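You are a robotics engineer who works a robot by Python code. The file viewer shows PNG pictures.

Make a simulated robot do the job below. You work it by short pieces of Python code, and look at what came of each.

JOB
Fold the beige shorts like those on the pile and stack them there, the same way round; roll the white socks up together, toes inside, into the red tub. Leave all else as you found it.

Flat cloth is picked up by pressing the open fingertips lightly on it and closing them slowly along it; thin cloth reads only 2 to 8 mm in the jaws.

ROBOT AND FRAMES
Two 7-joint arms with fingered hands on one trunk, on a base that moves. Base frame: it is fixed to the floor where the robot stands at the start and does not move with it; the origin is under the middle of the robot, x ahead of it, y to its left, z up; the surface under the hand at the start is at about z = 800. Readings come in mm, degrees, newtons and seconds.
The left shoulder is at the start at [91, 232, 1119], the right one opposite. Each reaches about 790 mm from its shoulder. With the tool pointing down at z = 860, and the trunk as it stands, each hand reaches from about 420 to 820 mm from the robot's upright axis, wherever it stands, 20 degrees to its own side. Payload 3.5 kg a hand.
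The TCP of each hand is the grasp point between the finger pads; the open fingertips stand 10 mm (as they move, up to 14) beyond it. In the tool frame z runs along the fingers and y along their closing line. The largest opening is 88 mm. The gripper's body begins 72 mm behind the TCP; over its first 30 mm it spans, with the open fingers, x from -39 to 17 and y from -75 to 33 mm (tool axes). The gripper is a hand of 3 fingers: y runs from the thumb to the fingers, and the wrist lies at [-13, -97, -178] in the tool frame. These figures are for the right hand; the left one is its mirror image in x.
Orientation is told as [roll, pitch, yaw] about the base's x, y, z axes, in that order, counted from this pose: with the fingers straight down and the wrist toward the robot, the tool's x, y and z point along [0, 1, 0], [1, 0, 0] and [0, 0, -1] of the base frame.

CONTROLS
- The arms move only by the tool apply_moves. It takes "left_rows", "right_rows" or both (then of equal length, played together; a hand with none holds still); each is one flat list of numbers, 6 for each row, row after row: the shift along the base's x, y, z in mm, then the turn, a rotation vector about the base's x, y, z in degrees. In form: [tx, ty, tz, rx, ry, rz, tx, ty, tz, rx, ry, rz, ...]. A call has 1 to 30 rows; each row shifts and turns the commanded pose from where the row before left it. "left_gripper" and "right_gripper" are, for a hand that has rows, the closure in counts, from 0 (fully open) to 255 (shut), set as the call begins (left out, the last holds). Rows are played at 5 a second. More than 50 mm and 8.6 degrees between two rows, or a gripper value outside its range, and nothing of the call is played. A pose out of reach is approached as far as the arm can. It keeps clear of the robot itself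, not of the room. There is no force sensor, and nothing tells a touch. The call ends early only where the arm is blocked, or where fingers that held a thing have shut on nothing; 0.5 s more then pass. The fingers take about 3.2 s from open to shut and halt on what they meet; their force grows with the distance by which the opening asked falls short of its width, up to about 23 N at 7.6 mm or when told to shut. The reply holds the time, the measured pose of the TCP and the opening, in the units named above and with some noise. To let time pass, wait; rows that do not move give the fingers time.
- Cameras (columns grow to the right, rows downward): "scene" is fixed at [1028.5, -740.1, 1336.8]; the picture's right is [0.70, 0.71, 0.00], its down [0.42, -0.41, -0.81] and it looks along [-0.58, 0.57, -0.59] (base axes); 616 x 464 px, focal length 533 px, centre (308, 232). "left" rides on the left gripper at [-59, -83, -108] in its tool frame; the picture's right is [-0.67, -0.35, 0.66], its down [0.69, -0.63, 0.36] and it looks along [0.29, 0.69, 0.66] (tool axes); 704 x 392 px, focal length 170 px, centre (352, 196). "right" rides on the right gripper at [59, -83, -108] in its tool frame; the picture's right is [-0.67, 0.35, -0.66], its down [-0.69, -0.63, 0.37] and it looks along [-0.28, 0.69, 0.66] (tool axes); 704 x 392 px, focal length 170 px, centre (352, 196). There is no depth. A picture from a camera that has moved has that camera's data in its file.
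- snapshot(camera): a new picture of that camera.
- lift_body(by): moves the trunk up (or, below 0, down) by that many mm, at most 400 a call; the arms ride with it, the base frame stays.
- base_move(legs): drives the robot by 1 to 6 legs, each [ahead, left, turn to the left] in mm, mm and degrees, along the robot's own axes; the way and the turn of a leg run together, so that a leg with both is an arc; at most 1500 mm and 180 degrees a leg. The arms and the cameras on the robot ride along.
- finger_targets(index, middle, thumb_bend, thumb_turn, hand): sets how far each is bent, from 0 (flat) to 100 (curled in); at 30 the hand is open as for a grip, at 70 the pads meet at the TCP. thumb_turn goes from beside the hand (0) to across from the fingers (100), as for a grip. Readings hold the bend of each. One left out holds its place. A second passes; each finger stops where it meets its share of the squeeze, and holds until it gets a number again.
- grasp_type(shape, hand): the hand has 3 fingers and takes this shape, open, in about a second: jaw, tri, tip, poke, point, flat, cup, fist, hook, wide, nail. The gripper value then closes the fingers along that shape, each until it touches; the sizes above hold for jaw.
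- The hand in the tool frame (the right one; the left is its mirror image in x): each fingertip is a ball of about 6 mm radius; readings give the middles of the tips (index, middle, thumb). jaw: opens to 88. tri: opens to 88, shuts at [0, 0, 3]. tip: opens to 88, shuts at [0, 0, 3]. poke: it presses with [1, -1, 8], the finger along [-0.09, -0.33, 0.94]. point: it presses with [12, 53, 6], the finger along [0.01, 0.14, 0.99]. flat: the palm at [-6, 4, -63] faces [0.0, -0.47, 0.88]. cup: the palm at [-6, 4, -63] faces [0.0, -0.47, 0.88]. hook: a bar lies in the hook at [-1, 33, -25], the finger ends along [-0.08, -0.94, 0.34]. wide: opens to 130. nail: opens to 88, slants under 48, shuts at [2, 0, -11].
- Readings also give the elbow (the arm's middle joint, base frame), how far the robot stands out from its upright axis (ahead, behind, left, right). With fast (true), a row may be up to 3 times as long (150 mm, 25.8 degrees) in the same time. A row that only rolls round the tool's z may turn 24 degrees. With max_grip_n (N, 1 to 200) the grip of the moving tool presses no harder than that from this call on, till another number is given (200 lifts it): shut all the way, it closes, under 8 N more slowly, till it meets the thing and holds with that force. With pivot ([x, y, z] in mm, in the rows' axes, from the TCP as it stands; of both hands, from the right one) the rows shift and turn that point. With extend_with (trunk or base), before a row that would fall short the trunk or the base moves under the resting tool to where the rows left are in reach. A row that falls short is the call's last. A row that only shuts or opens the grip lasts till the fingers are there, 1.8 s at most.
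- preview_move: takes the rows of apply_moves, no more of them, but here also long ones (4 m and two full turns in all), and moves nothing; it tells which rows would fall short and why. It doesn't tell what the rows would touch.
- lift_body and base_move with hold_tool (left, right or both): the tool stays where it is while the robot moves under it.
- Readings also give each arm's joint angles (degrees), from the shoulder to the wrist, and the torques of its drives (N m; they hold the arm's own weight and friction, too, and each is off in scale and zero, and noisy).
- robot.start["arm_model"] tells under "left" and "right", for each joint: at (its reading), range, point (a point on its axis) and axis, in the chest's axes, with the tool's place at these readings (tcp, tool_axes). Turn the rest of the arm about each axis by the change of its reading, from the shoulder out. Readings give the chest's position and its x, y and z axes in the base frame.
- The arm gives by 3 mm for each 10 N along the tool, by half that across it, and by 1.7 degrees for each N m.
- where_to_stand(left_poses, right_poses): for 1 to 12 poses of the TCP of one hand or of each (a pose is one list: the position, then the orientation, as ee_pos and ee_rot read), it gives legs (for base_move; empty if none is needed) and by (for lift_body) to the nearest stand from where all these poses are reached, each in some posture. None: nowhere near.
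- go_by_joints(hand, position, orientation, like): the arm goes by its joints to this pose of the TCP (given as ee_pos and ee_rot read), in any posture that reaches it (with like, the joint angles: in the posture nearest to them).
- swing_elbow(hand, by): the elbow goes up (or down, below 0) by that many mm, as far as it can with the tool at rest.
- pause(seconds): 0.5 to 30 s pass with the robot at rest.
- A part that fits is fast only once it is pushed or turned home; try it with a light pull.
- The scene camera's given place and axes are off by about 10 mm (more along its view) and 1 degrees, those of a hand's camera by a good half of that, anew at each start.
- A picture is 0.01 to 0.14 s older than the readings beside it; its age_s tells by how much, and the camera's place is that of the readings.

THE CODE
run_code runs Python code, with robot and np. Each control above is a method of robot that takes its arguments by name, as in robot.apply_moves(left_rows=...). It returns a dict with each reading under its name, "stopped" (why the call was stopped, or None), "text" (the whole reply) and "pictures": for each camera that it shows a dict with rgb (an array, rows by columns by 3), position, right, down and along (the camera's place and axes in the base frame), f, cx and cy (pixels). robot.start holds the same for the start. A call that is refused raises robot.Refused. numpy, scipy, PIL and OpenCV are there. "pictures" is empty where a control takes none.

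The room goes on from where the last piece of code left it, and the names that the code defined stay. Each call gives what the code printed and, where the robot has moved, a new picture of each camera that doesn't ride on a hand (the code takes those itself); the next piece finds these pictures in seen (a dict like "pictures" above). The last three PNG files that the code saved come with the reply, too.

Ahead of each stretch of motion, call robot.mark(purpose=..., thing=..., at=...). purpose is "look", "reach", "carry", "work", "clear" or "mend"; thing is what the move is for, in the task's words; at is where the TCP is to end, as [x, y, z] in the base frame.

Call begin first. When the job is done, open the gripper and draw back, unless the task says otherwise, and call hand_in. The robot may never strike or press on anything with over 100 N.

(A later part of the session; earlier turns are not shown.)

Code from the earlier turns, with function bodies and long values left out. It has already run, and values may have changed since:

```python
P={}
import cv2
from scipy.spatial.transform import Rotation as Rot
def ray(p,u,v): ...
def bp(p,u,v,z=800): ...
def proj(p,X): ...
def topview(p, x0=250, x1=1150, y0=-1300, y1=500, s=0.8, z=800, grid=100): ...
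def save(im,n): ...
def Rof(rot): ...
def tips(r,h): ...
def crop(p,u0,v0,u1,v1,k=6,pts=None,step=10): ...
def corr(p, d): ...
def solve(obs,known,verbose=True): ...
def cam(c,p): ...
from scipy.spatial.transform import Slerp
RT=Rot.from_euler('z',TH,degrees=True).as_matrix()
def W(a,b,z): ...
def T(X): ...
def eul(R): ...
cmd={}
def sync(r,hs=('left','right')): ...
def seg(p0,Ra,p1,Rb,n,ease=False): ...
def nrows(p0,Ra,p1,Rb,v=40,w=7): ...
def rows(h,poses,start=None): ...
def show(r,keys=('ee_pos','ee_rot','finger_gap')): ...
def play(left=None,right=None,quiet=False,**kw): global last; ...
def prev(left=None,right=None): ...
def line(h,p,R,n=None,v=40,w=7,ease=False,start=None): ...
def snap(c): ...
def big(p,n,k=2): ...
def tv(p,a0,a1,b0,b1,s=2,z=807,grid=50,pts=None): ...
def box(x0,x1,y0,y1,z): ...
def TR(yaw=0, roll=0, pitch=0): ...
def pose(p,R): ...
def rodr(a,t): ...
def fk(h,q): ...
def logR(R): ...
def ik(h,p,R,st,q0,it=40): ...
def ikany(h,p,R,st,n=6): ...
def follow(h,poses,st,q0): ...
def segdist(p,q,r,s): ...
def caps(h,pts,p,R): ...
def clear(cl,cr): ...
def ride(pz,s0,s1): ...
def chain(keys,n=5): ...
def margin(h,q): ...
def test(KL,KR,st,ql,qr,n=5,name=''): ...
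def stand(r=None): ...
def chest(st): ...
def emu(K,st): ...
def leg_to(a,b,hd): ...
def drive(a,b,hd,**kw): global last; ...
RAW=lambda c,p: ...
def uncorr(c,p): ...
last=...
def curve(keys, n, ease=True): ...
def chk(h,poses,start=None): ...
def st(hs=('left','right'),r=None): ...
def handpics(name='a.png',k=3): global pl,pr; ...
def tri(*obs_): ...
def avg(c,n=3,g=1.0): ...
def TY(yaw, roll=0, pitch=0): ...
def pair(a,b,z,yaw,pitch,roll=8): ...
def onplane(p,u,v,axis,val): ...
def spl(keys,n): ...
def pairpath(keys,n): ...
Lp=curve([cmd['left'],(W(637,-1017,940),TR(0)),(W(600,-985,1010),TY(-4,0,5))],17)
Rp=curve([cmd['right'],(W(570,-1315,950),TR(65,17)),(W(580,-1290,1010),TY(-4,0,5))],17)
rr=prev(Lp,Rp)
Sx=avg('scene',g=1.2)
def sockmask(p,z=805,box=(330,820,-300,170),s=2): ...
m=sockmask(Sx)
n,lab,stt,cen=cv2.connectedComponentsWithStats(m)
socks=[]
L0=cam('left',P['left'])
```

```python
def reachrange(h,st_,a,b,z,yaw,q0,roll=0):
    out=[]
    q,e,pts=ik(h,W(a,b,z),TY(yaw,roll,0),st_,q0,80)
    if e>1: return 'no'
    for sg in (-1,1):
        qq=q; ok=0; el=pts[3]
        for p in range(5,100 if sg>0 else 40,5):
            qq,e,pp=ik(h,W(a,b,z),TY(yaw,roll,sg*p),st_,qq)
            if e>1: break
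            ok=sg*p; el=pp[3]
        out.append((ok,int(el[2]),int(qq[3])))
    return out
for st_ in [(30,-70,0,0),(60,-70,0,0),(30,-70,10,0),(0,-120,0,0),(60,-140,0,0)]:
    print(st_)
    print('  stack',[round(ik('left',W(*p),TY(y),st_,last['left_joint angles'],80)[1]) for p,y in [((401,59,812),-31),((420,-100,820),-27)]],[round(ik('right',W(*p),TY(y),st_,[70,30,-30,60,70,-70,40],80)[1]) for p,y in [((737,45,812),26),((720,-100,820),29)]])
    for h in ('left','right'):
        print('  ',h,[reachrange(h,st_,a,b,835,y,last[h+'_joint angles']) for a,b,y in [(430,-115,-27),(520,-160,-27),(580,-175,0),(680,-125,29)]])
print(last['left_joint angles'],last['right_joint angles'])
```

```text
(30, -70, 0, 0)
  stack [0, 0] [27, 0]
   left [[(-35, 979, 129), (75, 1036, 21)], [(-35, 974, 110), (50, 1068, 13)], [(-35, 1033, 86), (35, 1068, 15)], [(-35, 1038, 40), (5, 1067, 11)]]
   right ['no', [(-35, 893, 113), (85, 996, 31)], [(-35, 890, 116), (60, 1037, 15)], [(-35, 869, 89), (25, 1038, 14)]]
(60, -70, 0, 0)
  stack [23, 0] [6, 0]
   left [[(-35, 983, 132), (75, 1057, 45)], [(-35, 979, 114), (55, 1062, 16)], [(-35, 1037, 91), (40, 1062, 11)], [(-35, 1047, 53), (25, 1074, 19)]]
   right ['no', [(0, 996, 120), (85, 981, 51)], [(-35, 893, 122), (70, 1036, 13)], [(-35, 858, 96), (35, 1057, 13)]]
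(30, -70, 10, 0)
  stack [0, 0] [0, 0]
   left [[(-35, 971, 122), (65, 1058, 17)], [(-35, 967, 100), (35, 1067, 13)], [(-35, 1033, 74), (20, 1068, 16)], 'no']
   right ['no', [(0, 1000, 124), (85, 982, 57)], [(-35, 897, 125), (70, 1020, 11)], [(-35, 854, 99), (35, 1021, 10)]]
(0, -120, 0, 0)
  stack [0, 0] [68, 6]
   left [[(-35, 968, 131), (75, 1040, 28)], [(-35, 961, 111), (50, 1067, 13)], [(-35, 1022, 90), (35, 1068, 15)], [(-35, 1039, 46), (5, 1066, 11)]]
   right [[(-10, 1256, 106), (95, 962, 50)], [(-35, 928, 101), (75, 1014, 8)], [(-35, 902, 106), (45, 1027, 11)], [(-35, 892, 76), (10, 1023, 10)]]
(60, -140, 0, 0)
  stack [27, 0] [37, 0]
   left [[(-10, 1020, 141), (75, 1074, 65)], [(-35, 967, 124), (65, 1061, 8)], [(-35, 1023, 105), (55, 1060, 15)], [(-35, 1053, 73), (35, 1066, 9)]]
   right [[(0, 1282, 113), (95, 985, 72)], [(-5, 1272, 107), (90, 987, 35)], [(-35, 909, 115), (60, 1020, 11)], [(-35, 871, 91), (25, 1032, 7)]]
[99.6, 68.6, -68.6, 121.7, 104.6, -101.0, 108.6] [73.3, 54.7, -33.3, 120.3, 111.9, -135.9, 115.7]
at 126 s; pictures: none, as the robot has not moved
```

```python
robot.mark(purpose='reach',thing='the left white sock, by toe and cuff',at=[float(x) for x in W(401,59,812)])
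r=drive(35,-65,10)
GL=(W(401,59,845),TY(-31,0,-3)); GR=(W(737,45,845),TY(26,0,3))
Lp=curve([cmd['left'],(W(410,80,940),TY(-22,0,0)),GL],12); Rp=curve([cmd['right'],(W(725,20,960),TY(22,0,3)),GR],12)
print(chk('left',Lp),chk('right',Rp))
fl=follow('left',Lp,stand(),last['left_joint angles']); fr=follow('right',Rp,stand(),last['right_joint angles'])
print([round(clear(caps('left',fl[k][2],*Lp[k]),caps('right',fr[k][2],*Rp[k]))) for k in range(12)])
rr=prev(Lp+[(W(401,59,809),GL[1]),(W(420,-100,880),TY(-27))],Rp+[(W(737,45,809),GR[1]),(W(720,-100,880),TY(29))])
if 'every row is in reach' in rr['text']:
    r=play(Lp,Rp,left_gripper=125,right_gripper=125); st()
    pl=avg('left',g=1.2); pr=avg('right',g=1.2); big(pl,'b.png'); big(pr,'c.png')
    save(np.hstack([tv(pl,330,530,-40,160,3.5,z=805,grid=20,pts=T(tips(last,'left'))[:,:2]),tv(pr,630,830,-60,140,3.5,z=805,grid=20,pts=T(tips(last,'right'))[:,:2])]),'a.png')
```

```text
leg [  -7.1 1031.6   14.5]
t 131.3 stopped None base [41.2, -63.5, 17.1]
  left [[471.3, 219.8, 1008.7], [0.0, 4.8, 17.2], 48.0] T [ 492.6  166.8 1008.7] err [0. 0. 0.] elbow [214.0, 435.0, 1182.0]
  right [[563.0, -72.5, 1009.6], [-0.1, 5.2, 17.1], 43.4] T [ 551.6 -133.8 1009.6] err [0. 0. 0.] elbow [477.0, -365.0, 1064.0]
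stand [ 34.  -67.6  10.8   0.2]
(12, np.float64(23.2), np.float64(5.1)) (12, np.float64(35.8), np.float64(1.8))
[129, 126, 136, 129, 131, 140, 153, 167, 177, 174, 171, 168]
every row is in reach
left fingertips at the last pose, as now bent (base frame): [[455.0, -70.0, 877.0], [460.0, -57.0, 877.0], [399.0, -44.0, 878.0]]
right fingertips at the last pose, as now bent (base frame): [[747.0, -2.0, 876.0], [755.0, -13.0, 877.0], [704.0, -38.0, 877.0]]
t 134.2 stopped None base [41.3, -63.8, 17.0]
  left [[392.4, 101.6, 845.1], [0.2, -3.0, -24.8], 44.4] T [401.2  57.9 845.1] err [ 0.3 -1.   0.1] elbow [218.0, 431.0, 1037.0]
  right [[728.9, 125.6, 844.6], [0.2, 3.1, 32.4], 43.9] T [738.3  44.9 844.6] err [ 1.3 -0.  -0.4] elbow [457.0, -139.0, 1027.0]
left tips [[423.2, 39.8, 843.5], [429.9, 50.8, 843.8], [376.3, 72.4, 841.5]] bend [50.0, 50.0, 50.0, 100.0] gap 44.4 tq [10.89, 3.59, 3.36, -0.7, -0.1, 0.2, 0.09]
right tips [[761.2, 61.1, 839.0], [767.7, 49.3, 841.1], [712.3, 31.9, 843.8]] bend [50.0, 50.0, 50.0, 100.0] gap 43.9 tq [16.81, 3.2, 2.71, 3.98, -0.09, 0.25, 0.03]
at 134 s; pictures: scene, b.png, c.png, a.png
```

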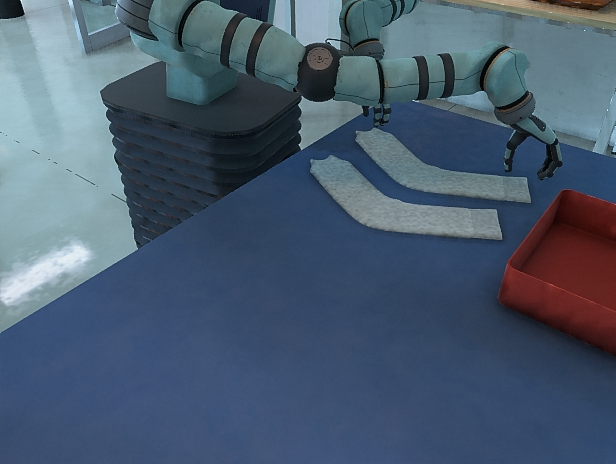

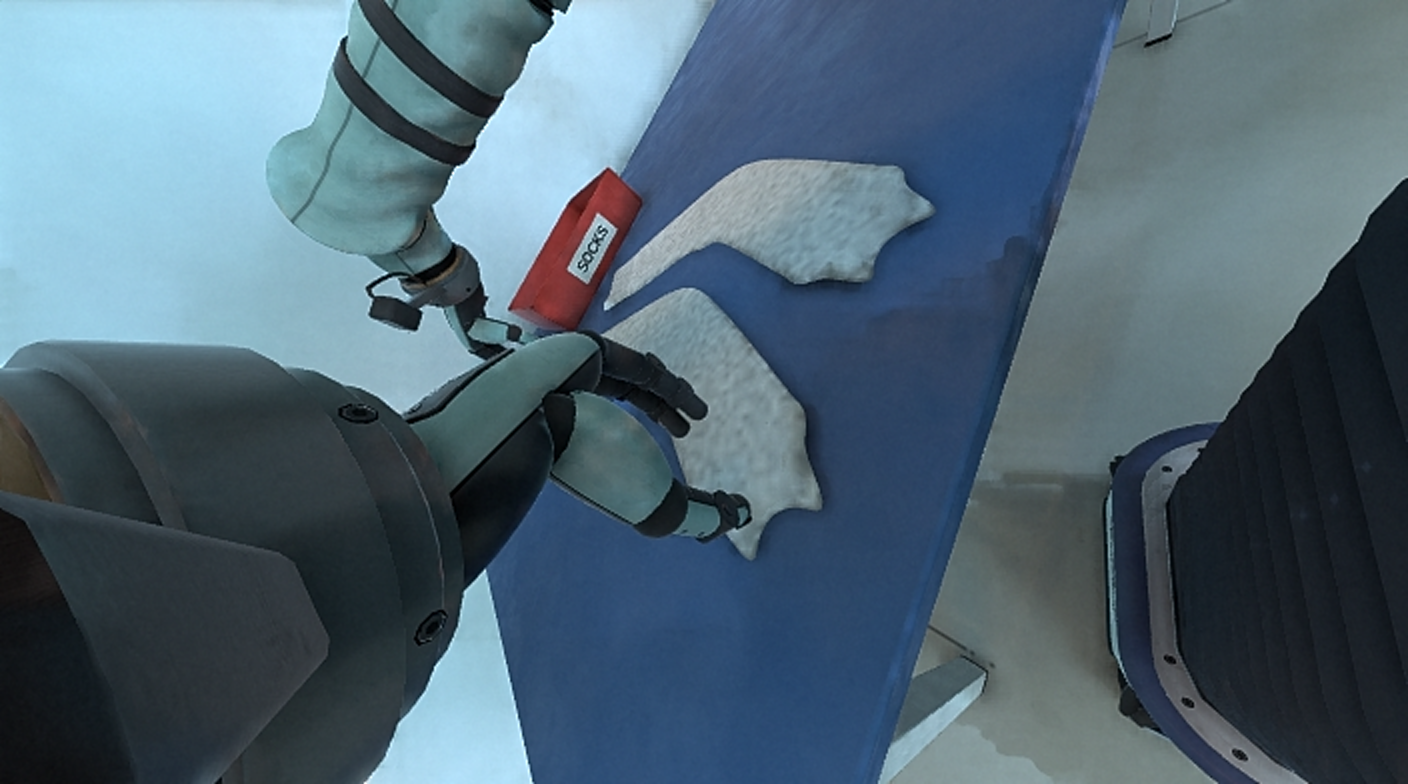

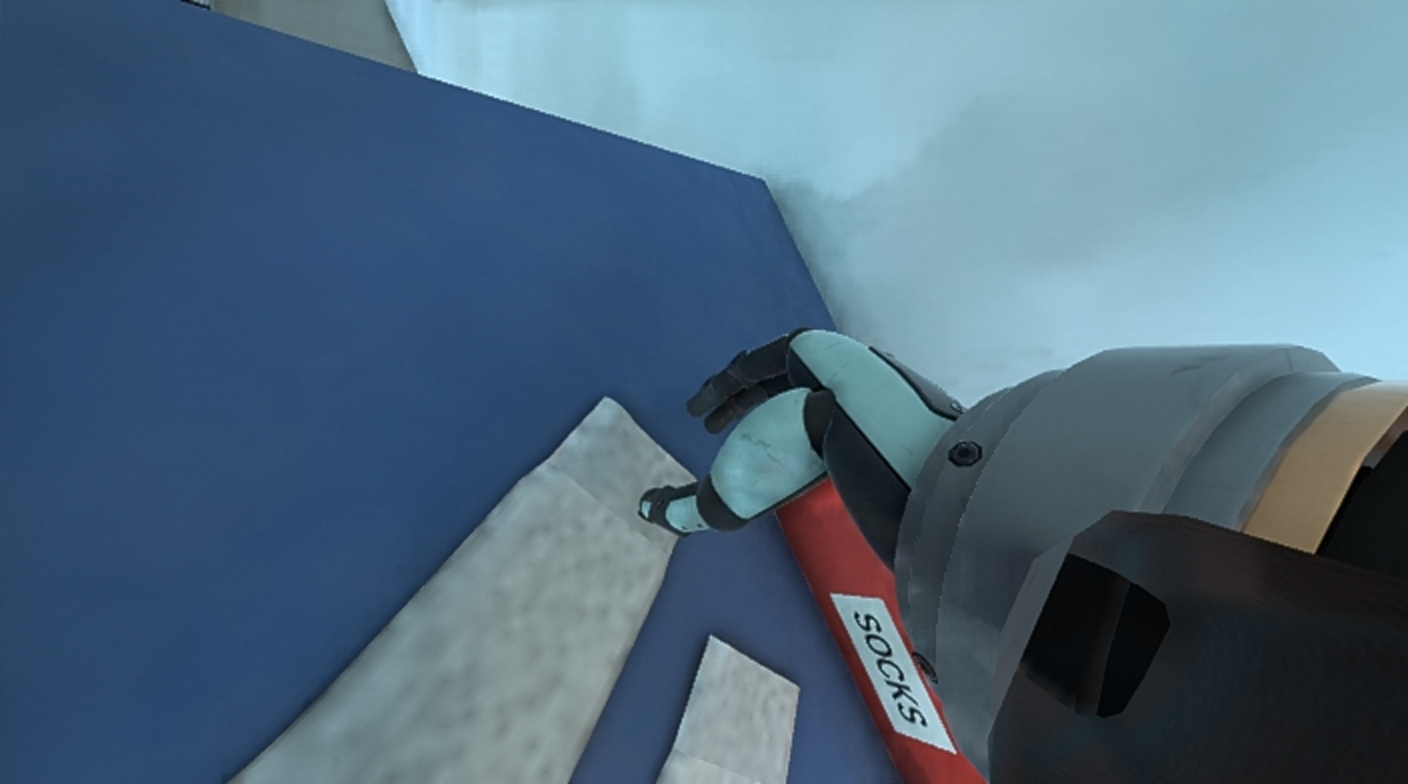

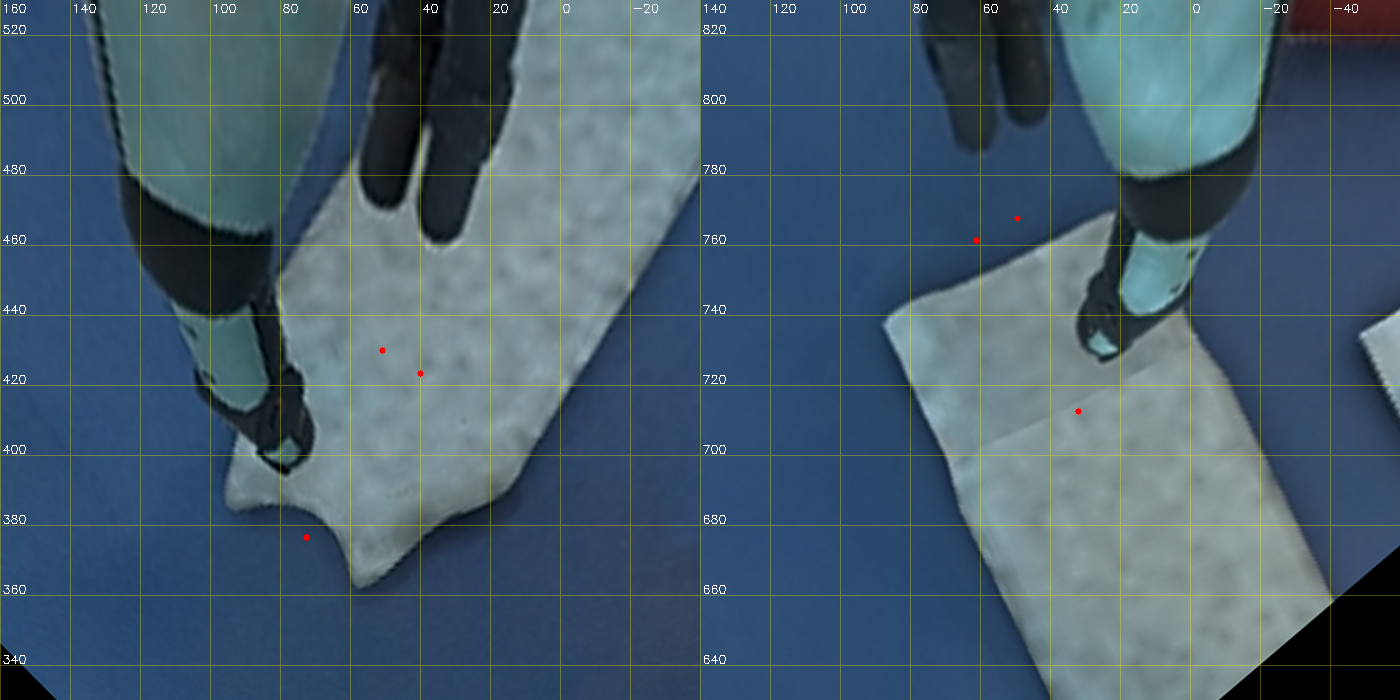

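```python
def dirv(y): return RT@np.array([np.cos(np.radians(y)),np.sin(np.radians(y)),0])
GL=(W(399,59.5,810.5),TY(-31,0,-4)); GR=(W(735.5,45,810.5),TY(26,0,3))
r=play(line('left',*GL,n=4,ease=True),line('right',*GR,n=4,ease=True)); st()
robot.mark(purpose='work',thing='pinch toe and cuff of the left white sock',at=[float(x) for x in GL[0]+18*dirv(-31)])
Lp=line('left',GL[0]+19*dirv(-31),GL[1],n=7); Rp=line('right',GR[0]-19*dirv(26),GR[1],n=7)
r=play(Lp+[Lp[-1]]*2,Rp+[Rp[-1]]*2,left_gripper=255,right_gripper=255); st(); handpics()
Sx=avg('scene',g=1.2); save(crop(Sx,290,90,570,260,5),'c.png')
```

```text
t 135.5 stopped None base [41.3, -63.8, 17.0]
  left [[389.8, 101.3, 812.0], [0.2, -4.1, -24.8], 44.4] T [398.6  57.9 812. ] err [-0.3 -1.6  1.5] elbow [206.0, 429.0, 1010.0]
  right [[727.6, 125.0, 812.1], [0.1, 2.8, 32.3], 44.4] T [736.9  44.4 812.1] err [ 1.5 -0.4  1.6] elbow [450.0, -133.0, 1018.0]
left tips [[420.6, 39.8, 810.9], [427.3, 50.7, 811.3], [374.4, 73.8, 807.8]] bend [50.0, 50.0, 50.0, 100.0] gap 44.4 tq [9.79, 2.7, 2.01, -0.69, 0.31, 0.32, 0.07]
right tips [[759.8, 60.4, 806.7], [766.3, 48.8, 808.8], [711.0, 31.5, 811.1]] bend [50.0, 50.0, 50.0, 100.0] gap 44.4 tq [13.88, 0.97, 1.59, 2.52, 0.19, -0.02, -0.1]
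t 137.8 stopped None base [41.3, -63.8, 17.0]
  left [[407.1, 93.8, 812.1], [0.2, -4.1, -24.8], 0.0] T [414.9  48.6 812.1] err [-0.2 -1.2  1.6] elbow [219.0, 421.0, 1008.0]
  right [[710.6, 114.3, 812.1], [0.1, 3.1, 32.4], 0.0] T [718.9  35.6 812.1] err [ 0.5 -1.   1.6] elbow [454.0, -163.0, 993.0]
left tips [[413.5, 42.6, 808.8], [420.8, 55.9, 808.2], [405.6, 54.5, 807.2]] bend [70.0, 71.0, 70.0, 100.0] gap 0.0 tq [9.52, 3.61, 2.14, -1.45, 0.05, 0.2, 0.06]
right tips [[718.1, 42.3, 809.5], [723.5, 26.8, 808.9], [710.1, 32.7, 808.8]] bend [70.0, 72.0, 70.0, 100.0] gap 0.0 tq [13.68, 2.23, 2.49, 3.08, 0.0, 0.02, -0.01]
at 138 s; pictures: scene, a.png, c.png
```

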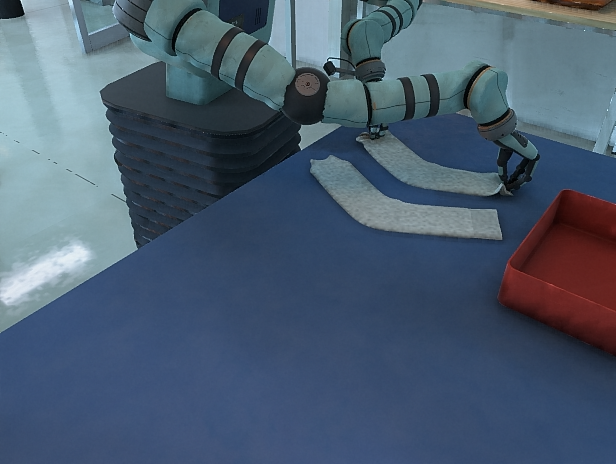

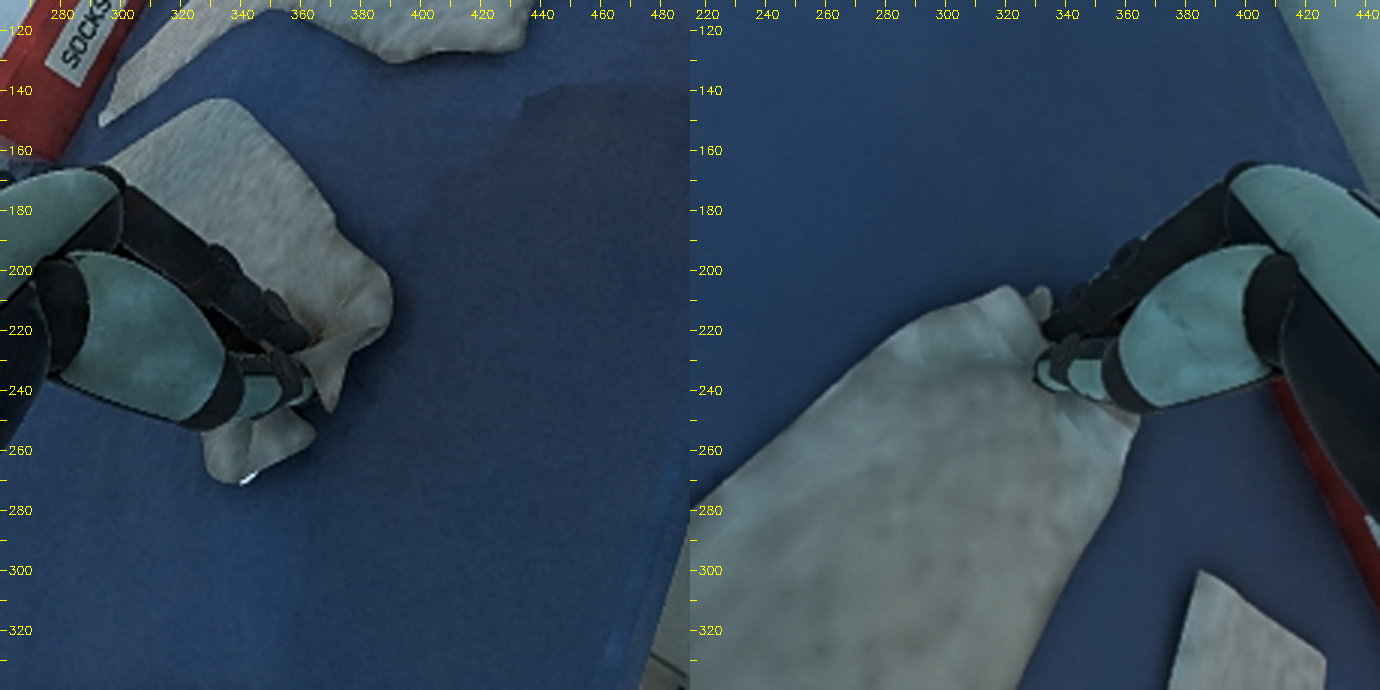

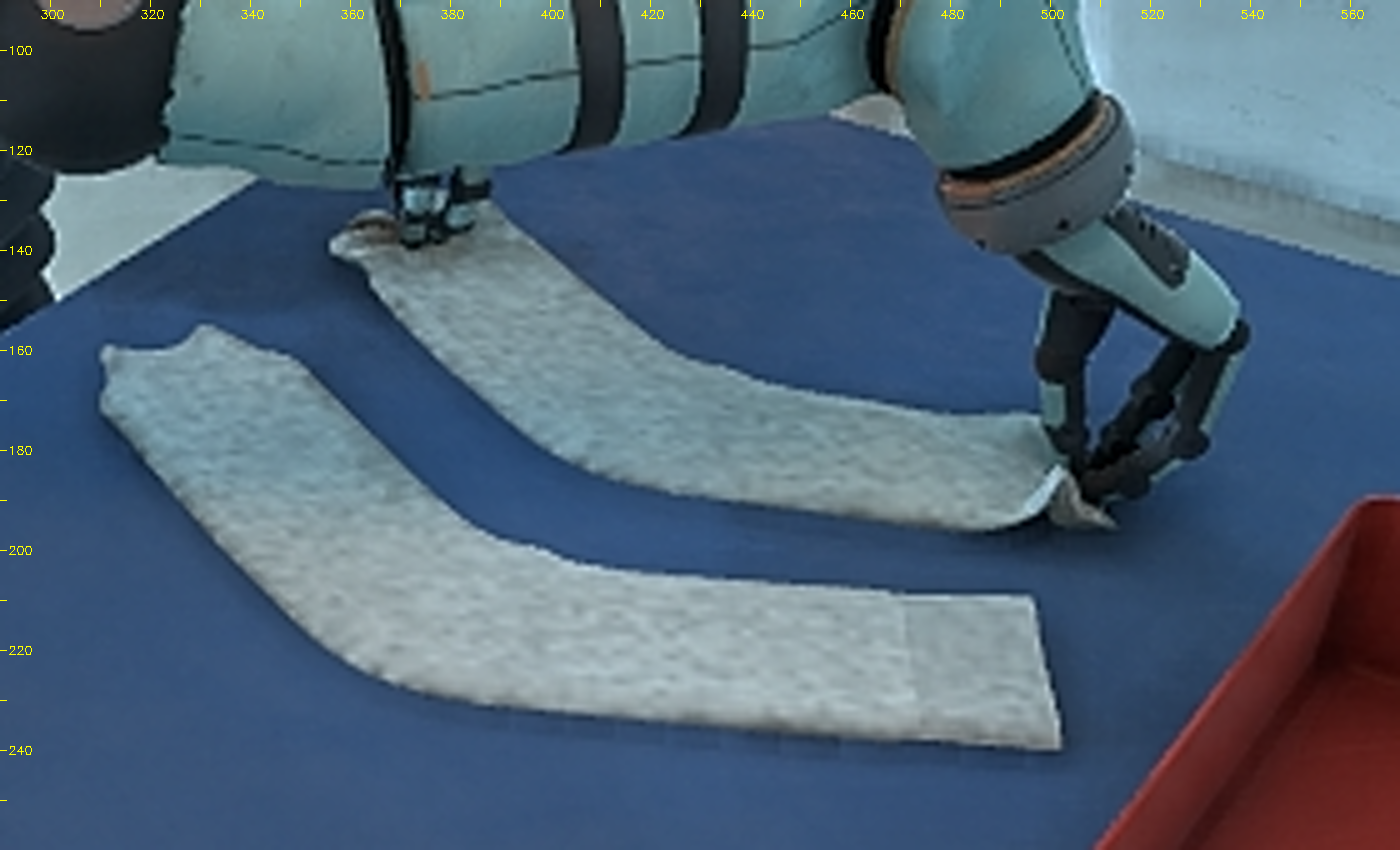

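```python
L0p,R0p=cmd['left'],cmd['right']
def sockmap(p):
    t=T(p); v=Rot.from_euler('z',3.5,degrees=True).apply([t[0]-569,t[1]-7.2,0]); return W(572.2+v[0],-141.8+v[1],t[2])
FL=(sockmap(L0p[0])+[0,0,7],TY(-27.5,0,-2)); FR=(sockmap(R0p[0])+[0,0,7],TY(29.5,0,2)); print(T(FL[0]),T(FR[0]))
eb=RT@np.array([0,1.,0]); ea=RT@np.array([1.,0,0]); ez=np.array([0,0,1.])
robot.mark(purpose='carry',thing='the left white sock onto the other',at=[float(x) for x in FL[0]])
Lp=curve([L0p,(L0p[0]+100*ez-10*eb,TY(-25)),(L0p[0]+150*ez-110*eb,TY(-15)),(FL[0]+140*ez-95*eb,TY(-15))],13)
Rp=curve([R0p,(R0p[0]+100*ez-10*eb,TY(22)),(R0p[0]+150*ez-110*eb,TY(15)),(FR[0]+140*ez-95*eb,TY(15))],13)
print(chk('left',Lp),chk('right',Rp)); rr=prev(Lp+[FL],Rp+[FR])
if 'every row is in reach' in rr['text']:
    r=play(Lp,Rp); st(); pl=avg('left',g=1.2); pr=avg('right',g=1.2); big(pl,'b.png'); big(pr,'a.png')
    Sx=avg('scene',g=1.2); save(crop(Sx,230,70,570,270,4),'c.png')
```

```text
[ 416.18 -108.75  817.5 ] [ 719.55 -103.26  817.5 ]
(13, np.float64(31.4), np.float64(2.0)) (13, np.float64(29.1), np.float64(1.4))
every row is in reach
left fingertips at the last pose, as now bent (base frame): [[425.0, -69.0, 815.0], [429.0, -55.0, 815.0], [417.0, -60.0, 814.0]]
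right fingertips at the last pose, as now bent (base frame): [[725.0, -20.0, 814.0], [732.0, -33.0, 815.0], [720.0, -30.0, 815.0]]
t 142.0 stopped None base [41.3, -63.8, 17.0]
  left [[436.3, -158.3, 958.1], [0.2, -0.3, -9.0], 0.0] T [ 416.3 -205.2  958.1] err [ 0.3 -1.5  0.6] elbow [360.0, 156.0, 1143.0]
  right [[737.4, -120.3, 957.8], [0.3, -0.2, 21.4], 0.0] T [ 719.7 -200.5  957.8] err [ 0.4 -2.2  0.3] elbow [467.0, -348.0, 1006.0]
left tips [[416.2, -210.4, 954.9], [417.1, -194.8, 955.1], [406.1, -201.6, 955.1]] bend [70.0, 72.0, 69.0, 100.0] gap 0.0 tq [12.57, 4.32, 4.48, -2.69, -0.12, -0.06, 0.14]
right tips [[721.4, -193.7, 953.7], [721.2, -209.2, 954.6], [713.1, -201.9, 954.9]] bend [70.0, 72.0, 70.0, 100.0] gap 0.0 tq [14.5, 5.2, 4.91, 2.8, -0.09, 0.29, -0.02]
at 142 s; pictures: scene, b.png, a.png, c.png
```

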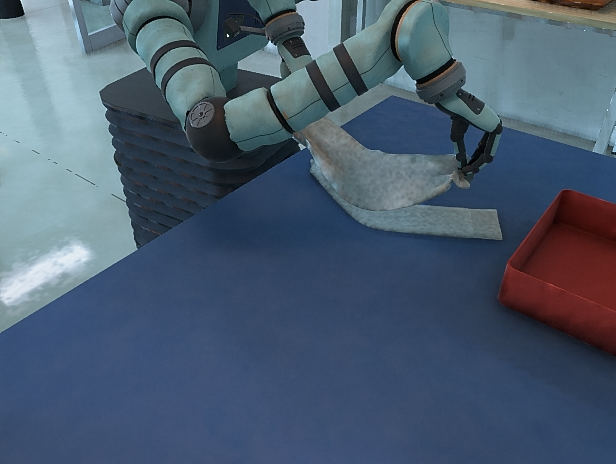

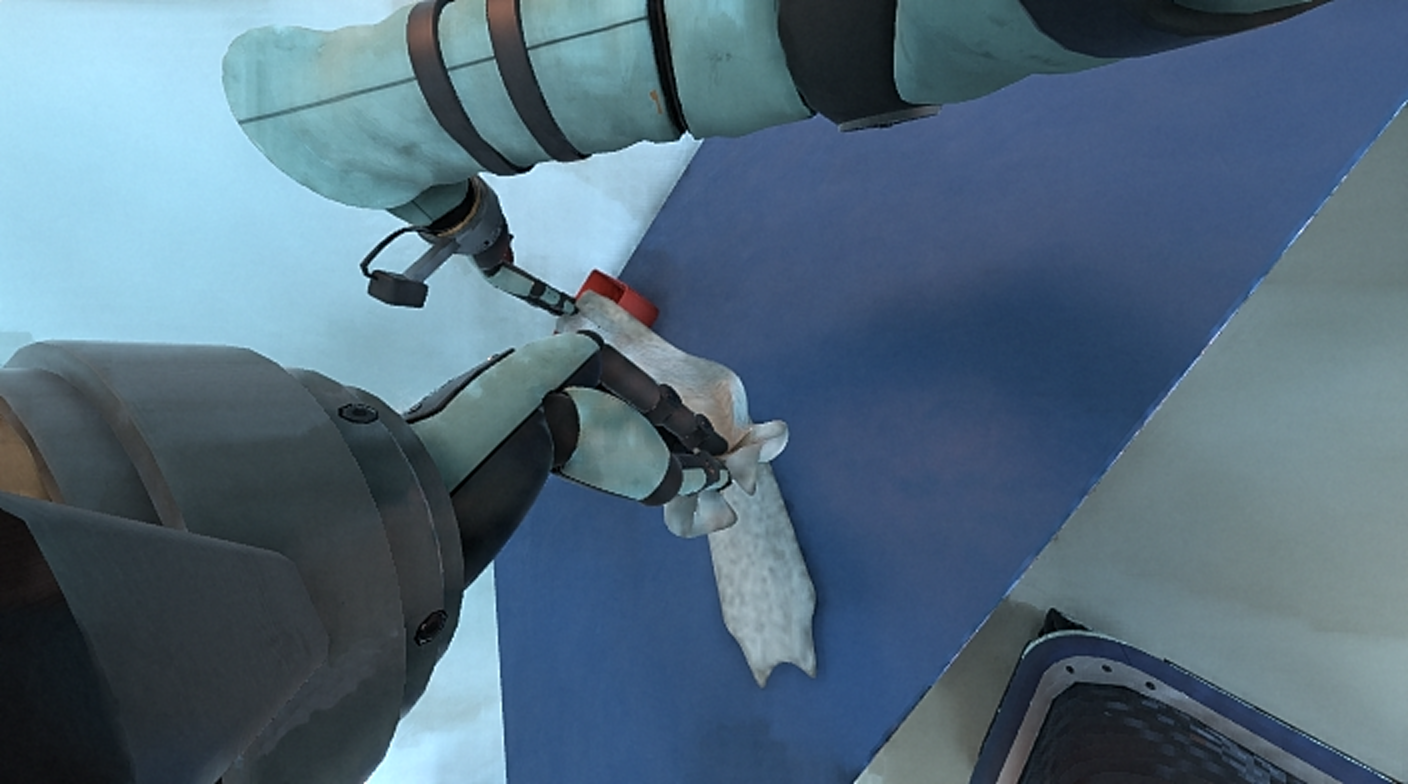

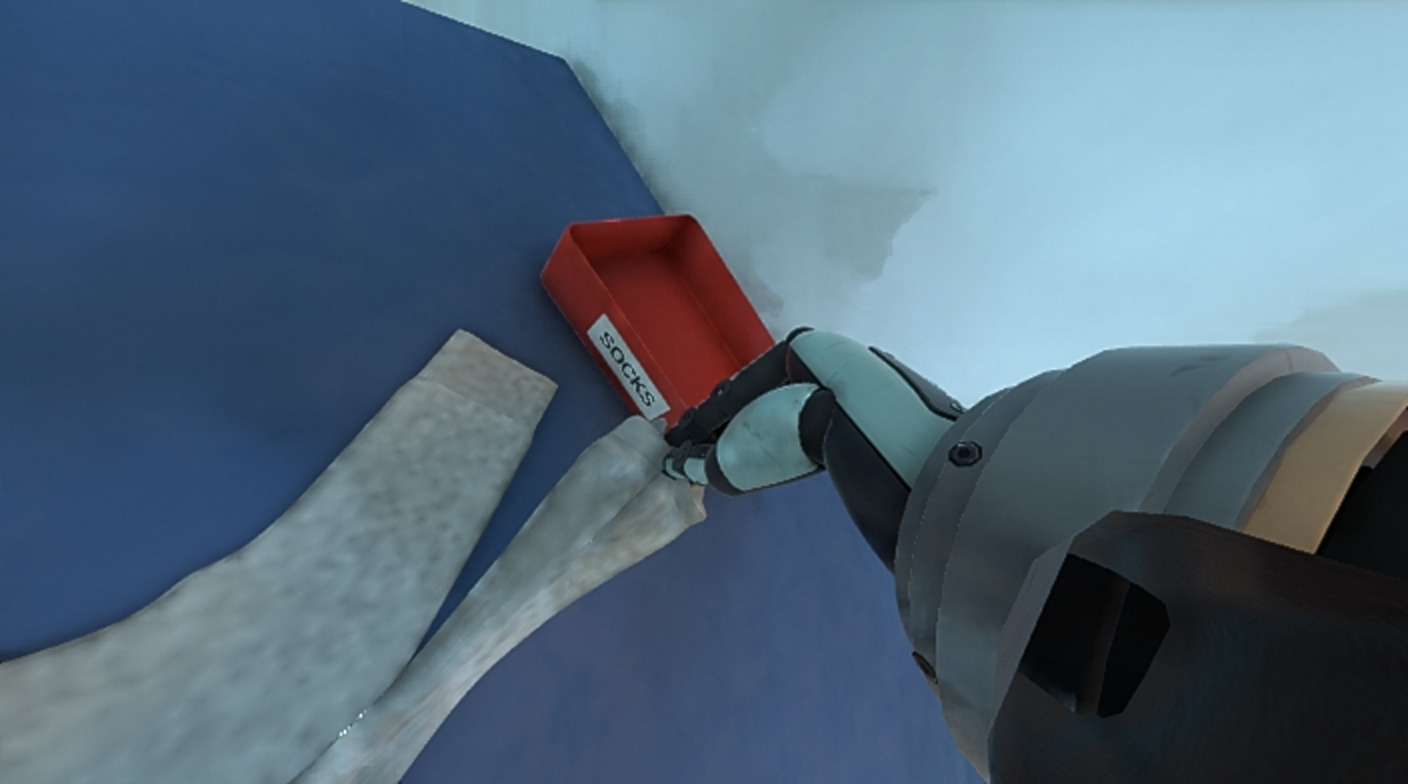

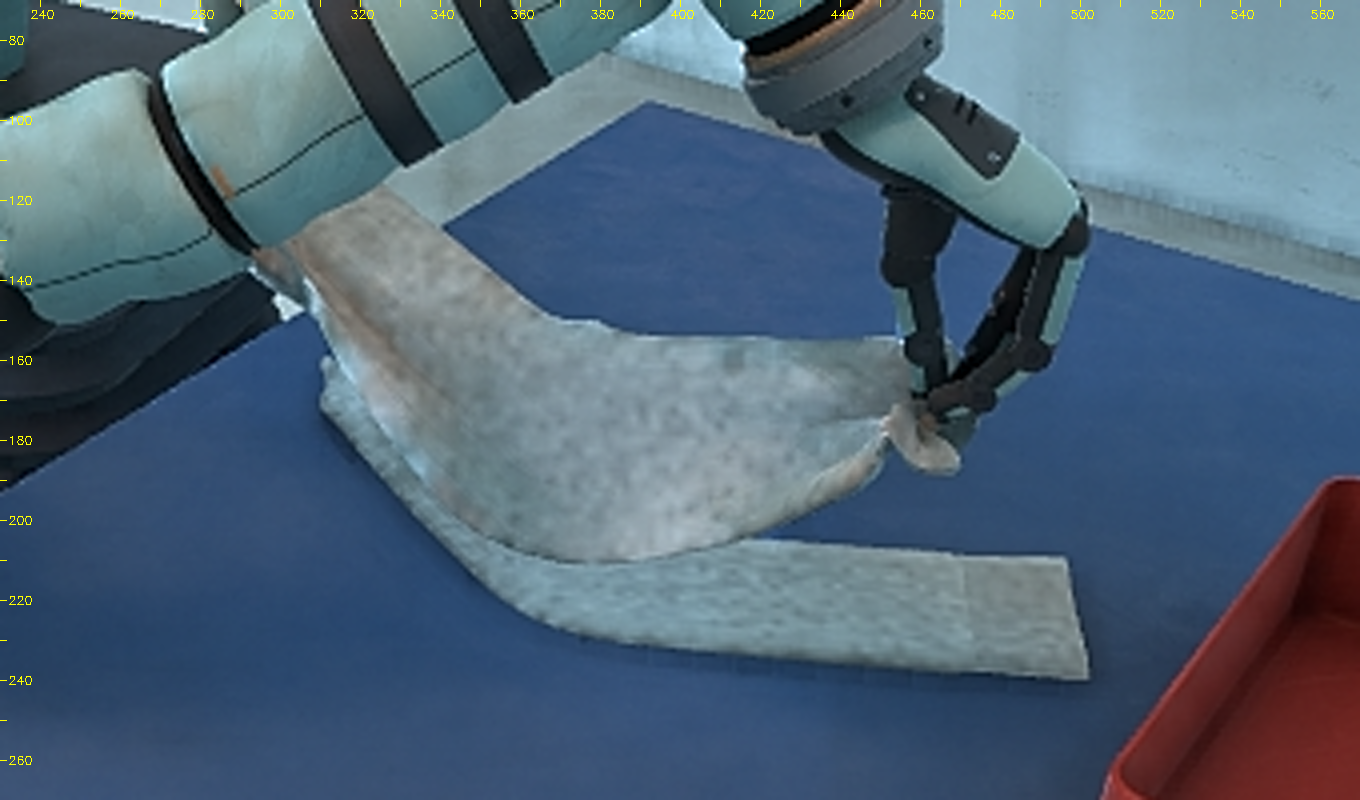

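```python
print(onplane(Sx,375,211,0,572),onplane(Sx,372,226,0,572),tri((Sx,378,211),(pl,368,190)))
def arcpath(F,h,n):
    s=T(cmd[h][0]-F[0]); 
    K=spl([[0,s[1],s[2]],[0,-82,105],[0,-45,68],[0,-15,30],[0,0,0]],n)
    sl=Slerp([0,1],Rot.from_matrix([cmd[h][1],F[1]]))
    return [(F[0]+RT@k,sl((i+1)/n).as_matrix()) for i,k in enumerate(K)]
Lp=arcpath(FL,'left',12); Rp=arcpath(FR,'right',12)
r=play(Lp,Rp); st(); pl=avg('left',g=1.2); pr=avg('right',g=1.2); big(pl,'b.png'); big(pr,'a.png')
Sx=avg('scene',g=1.2); save(crop(Sx,270,120,540,270,5),'c.png')
```

```text
[ 572. -194.  814.] [ 572. -200.  786.] (array([ 581.2, -228.7,  825.2]), [[-9.1, 6.0], [-8.2, 1.4]])
t 145.1 stopped None base [41.3, -63.8, 17.0]
  left [[424.8, -63.7, 818.1], [0.3, -1.8, -21.0], 0.0] T [ 415.2 -109.9  818.1] err [-0.8 -1.3  0.6] elbow [339.0, 268.0, 1036.0]
  right [[726.4, -25.6, 818.0], [0.3, 1.8, 35.7], 0.0] T [ 719.2 -105.2  818. ] err [-0.1 -1.9  0.5] elbow [453.0, -287.0, 952.0]
left tips [[414.1, -115.0, 814.9], [418.3, -99.9, 815.1], [406.7, -105.3, 814.6]] bend [70.0, 72.0, 69.0, 100.0] gap 0.0 tq [12.53, 1.72, 3.84, -1.41, 0.01, 0.04, 0.08]
right tips [[719.0, -98.3, 813.8], [722.6, -113.3, 814.8], [713.0, -108.2, 815.3]] bend [70.0, 72.0, 70.0, 100.0] gap 0.0 tq [13.61, 3.46, 3.83, 3.65, 0.09, 0.28, 0.01]
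at 145 s; pictures: scene, b.png, a.png, c.png
```

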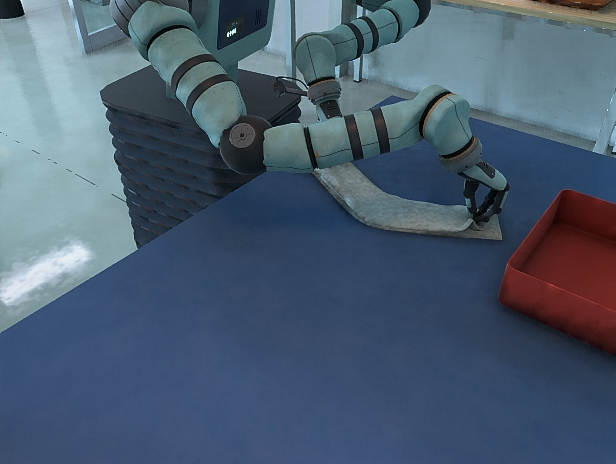

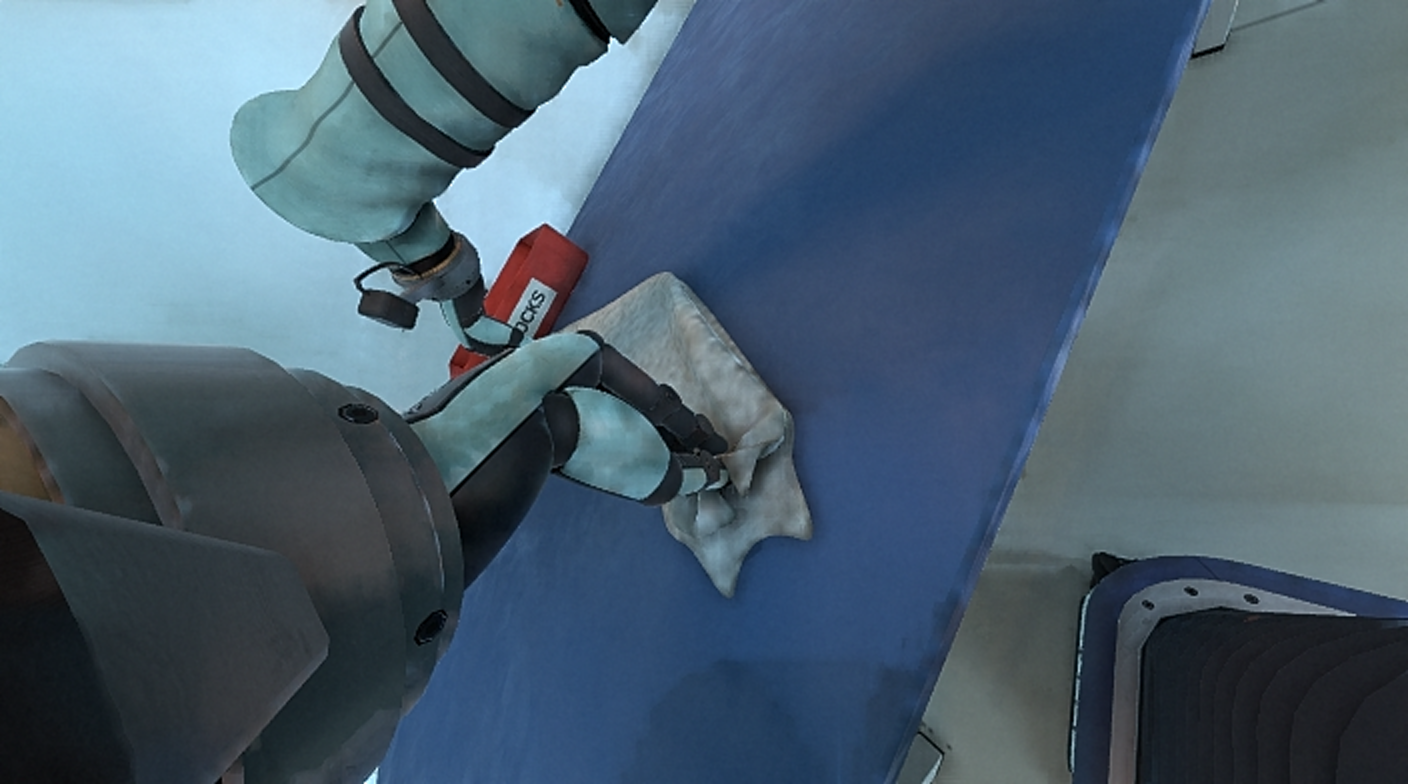

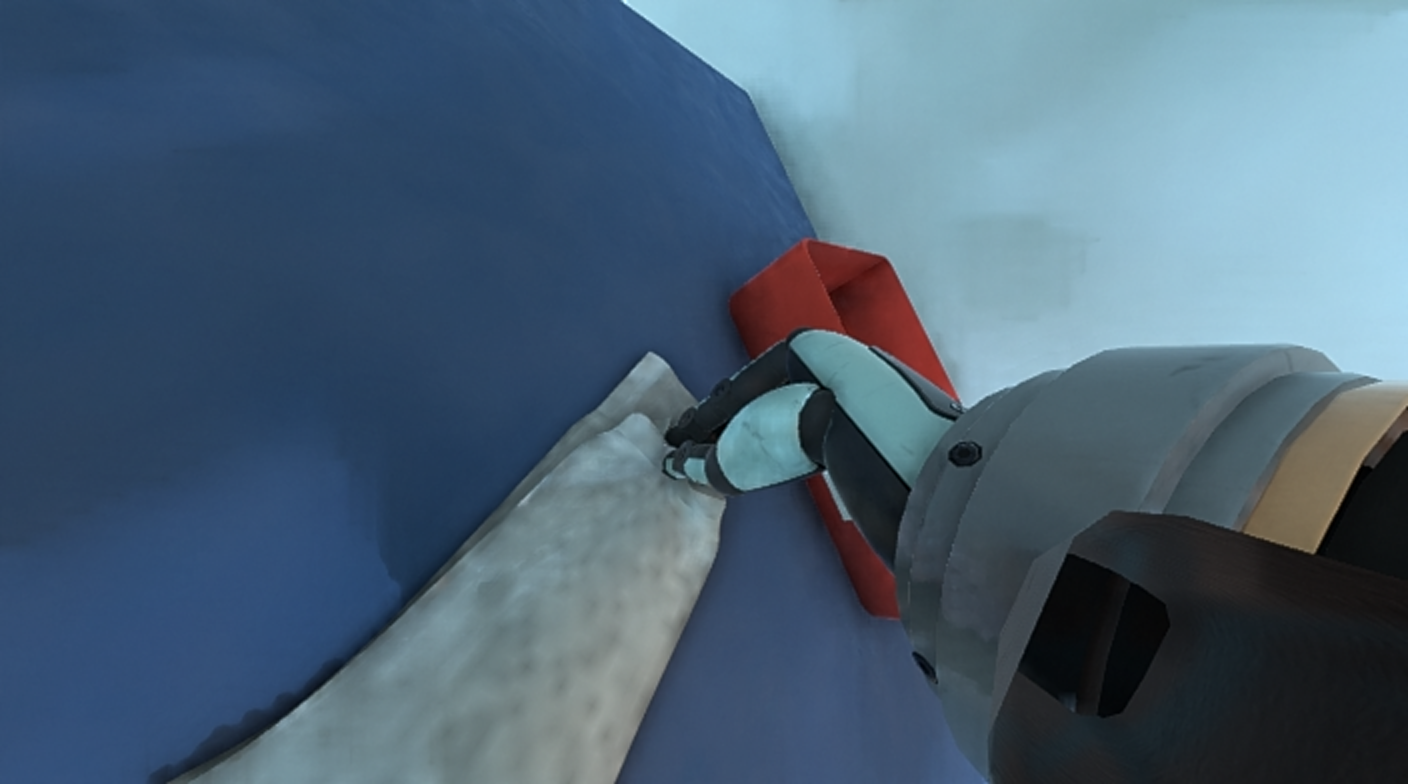

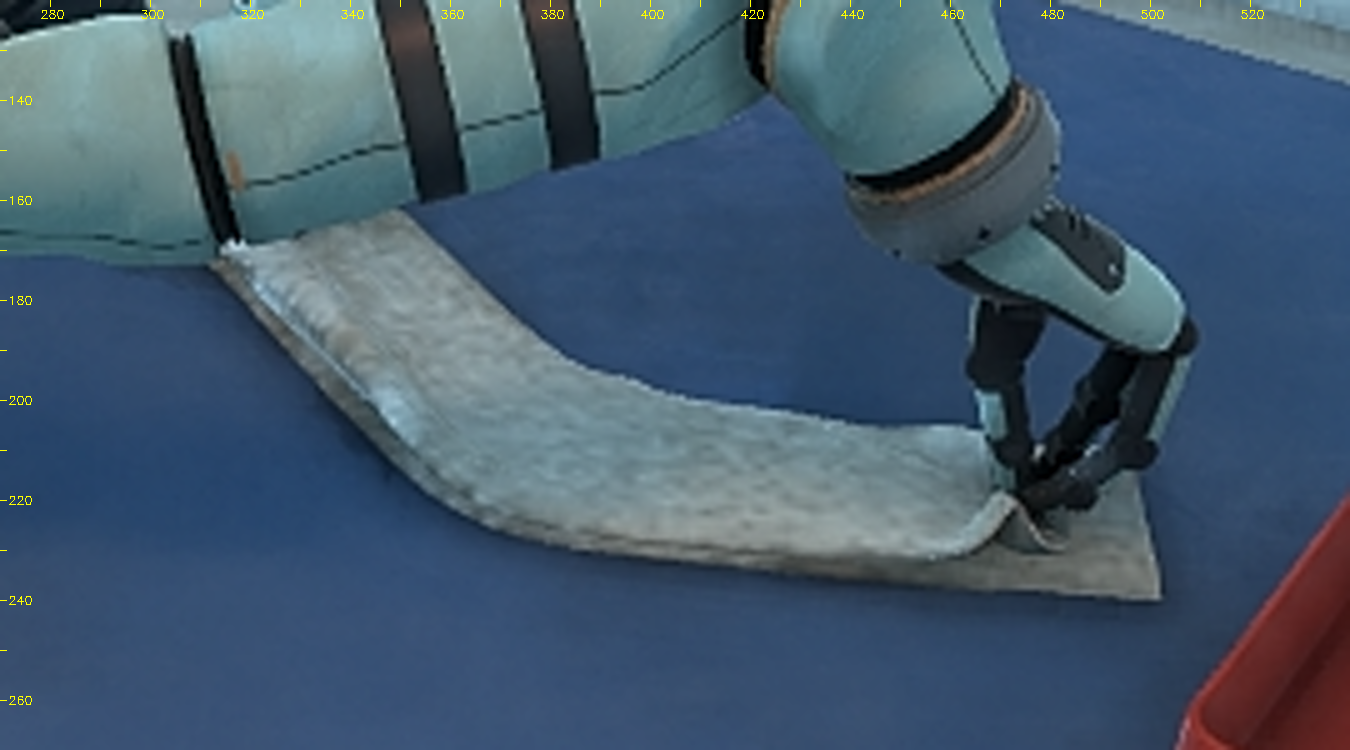

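```python
robot.mark(purpose='clear',thing='let go of the upper white sock',at=[float(x) for x in W(440,-340,880)])
Lp=line('left',cmd['left'][0]-22*dirv(-27.5)+1*ez,TY(-27.5,0,-3),n=8); Rp=line('right',cmd['right'][0]+19*dirv(29.5),cmd['right'][1],n=8)
r=play(Lp,Rp,left_gripper=100,right_gripper=125); st()
PR=(W(445,-345,885),TY(45,0,-10))
Rp=curve([cmd['right'],(W(735,-105,930),TY(30)),(W(560,-330,960),TY(40,0,-5)),PR],15)
print(chk('right',Rp)); fr=follow('right',Rp,stand(),last['right_joint angles']); print([T(f[2][3]).round().tolist() for f in fr[::2]])
rr=prev(right=Rp)
if 'every row is in reach' in rr['text']:
    r=play(right=Rp)
def look3(box=(290,130,520,260)):
    global pl,pr,Sx
    pl=avg('left',2,g=1.3); pr=avg('right',2,g=1.3); Sx=avg('scene',2,g=1.25)
    c=cmd['left'][0]; uv=proj(pr,c-[0,0,10])[0]; u0=int(np.clip(uv[0]-70,0,704-140)); v0=int(np.clip(uv[1]-70,0,392-140))
    save(np.hstack([crop(pl,280,140,455,315,4),crop(pr,u0,v0,u0+140,v0+140,5)]),'a.png'); save(crop(Sx,*box,6),'c.png')
look3(); big(pr,'b.png')
```

```text
t 147.2 stopped None base [41.3, -63.8, 17.0]
  left [[405.1, -56.0, 819.2], [0.2, -3.2, -21.4], 52.3] T [ 396.5 -100.1  819.2] err [ 0.  -1.5  0.7] elbow [335.0, 277.0, 1030.0]
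  right [[741.6, -14.4, 817.7], [0.2, 1.8, 35.7], 44.6] T [735.5 -95.7 817.7] err [-0.3 -1.8  0.2] elbow [459.0, -269.0, 961.0]
left tips [[423.2, -119.9, 818.0], [429.8, -107.2, 818.6], [367.3, -84.0, 815.8]] bend [46.0, 46.0, 47.0, 99.0] gap 52.3 tq [11.7, 0.91, 3.83, -0.83, -0.3, -0.03, 0.16]
right tips [[758.2, -77.2, 814.1], [764.7, -90.3, 813.2], [710.5, -110.1, 816.5]] bend [49.0, 50.0, 50.0, 100.0] gap 44.6 tq [15.39, 4.17, 4.19, 4.01, 0.12, 0.37, -0.03]
(15, np.float64(42.1), np.float64(2.0))
[[430.0, -316.0, 966.0], [429.0, -339.0, 969.0], [414.0, -385.0, 969.0], [378.0, -449.0, 969.0], [315.0, -513.0, 973.0], [236.0, -550.0, 967.0], [166.0, -552.0, 946.0], [120.0, -541.0, 928.0]]
every row is in reach
right fingertips at the last pose, as now bent (base frame): [[494.0, -271.0, 887.0], [505.0, -280.0, 887.0], [462.0, -318.0, 878.0]]
t 150.8 stopped None base [41.3, -63.8, 17.0]
  left [[405.1, -56.3, 818.8], [0.2, -3.2, -21.4], 52.3] T [ 396.5 -100.4  818.8] err [ 0.  -1.8  0.3] elbow [334.0, 278.0, 1030.0]
  right [[479.5, -297.1, 885.5], [0.1, -10.1, 51.0], 44.6] T [ 444.  -347.9  885.5] err [-0.7 -3.   0.5] elbow [177.0, -524.0, 924.0]
at 151 s; pictures: scene, a.png, c.png, b.png
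```

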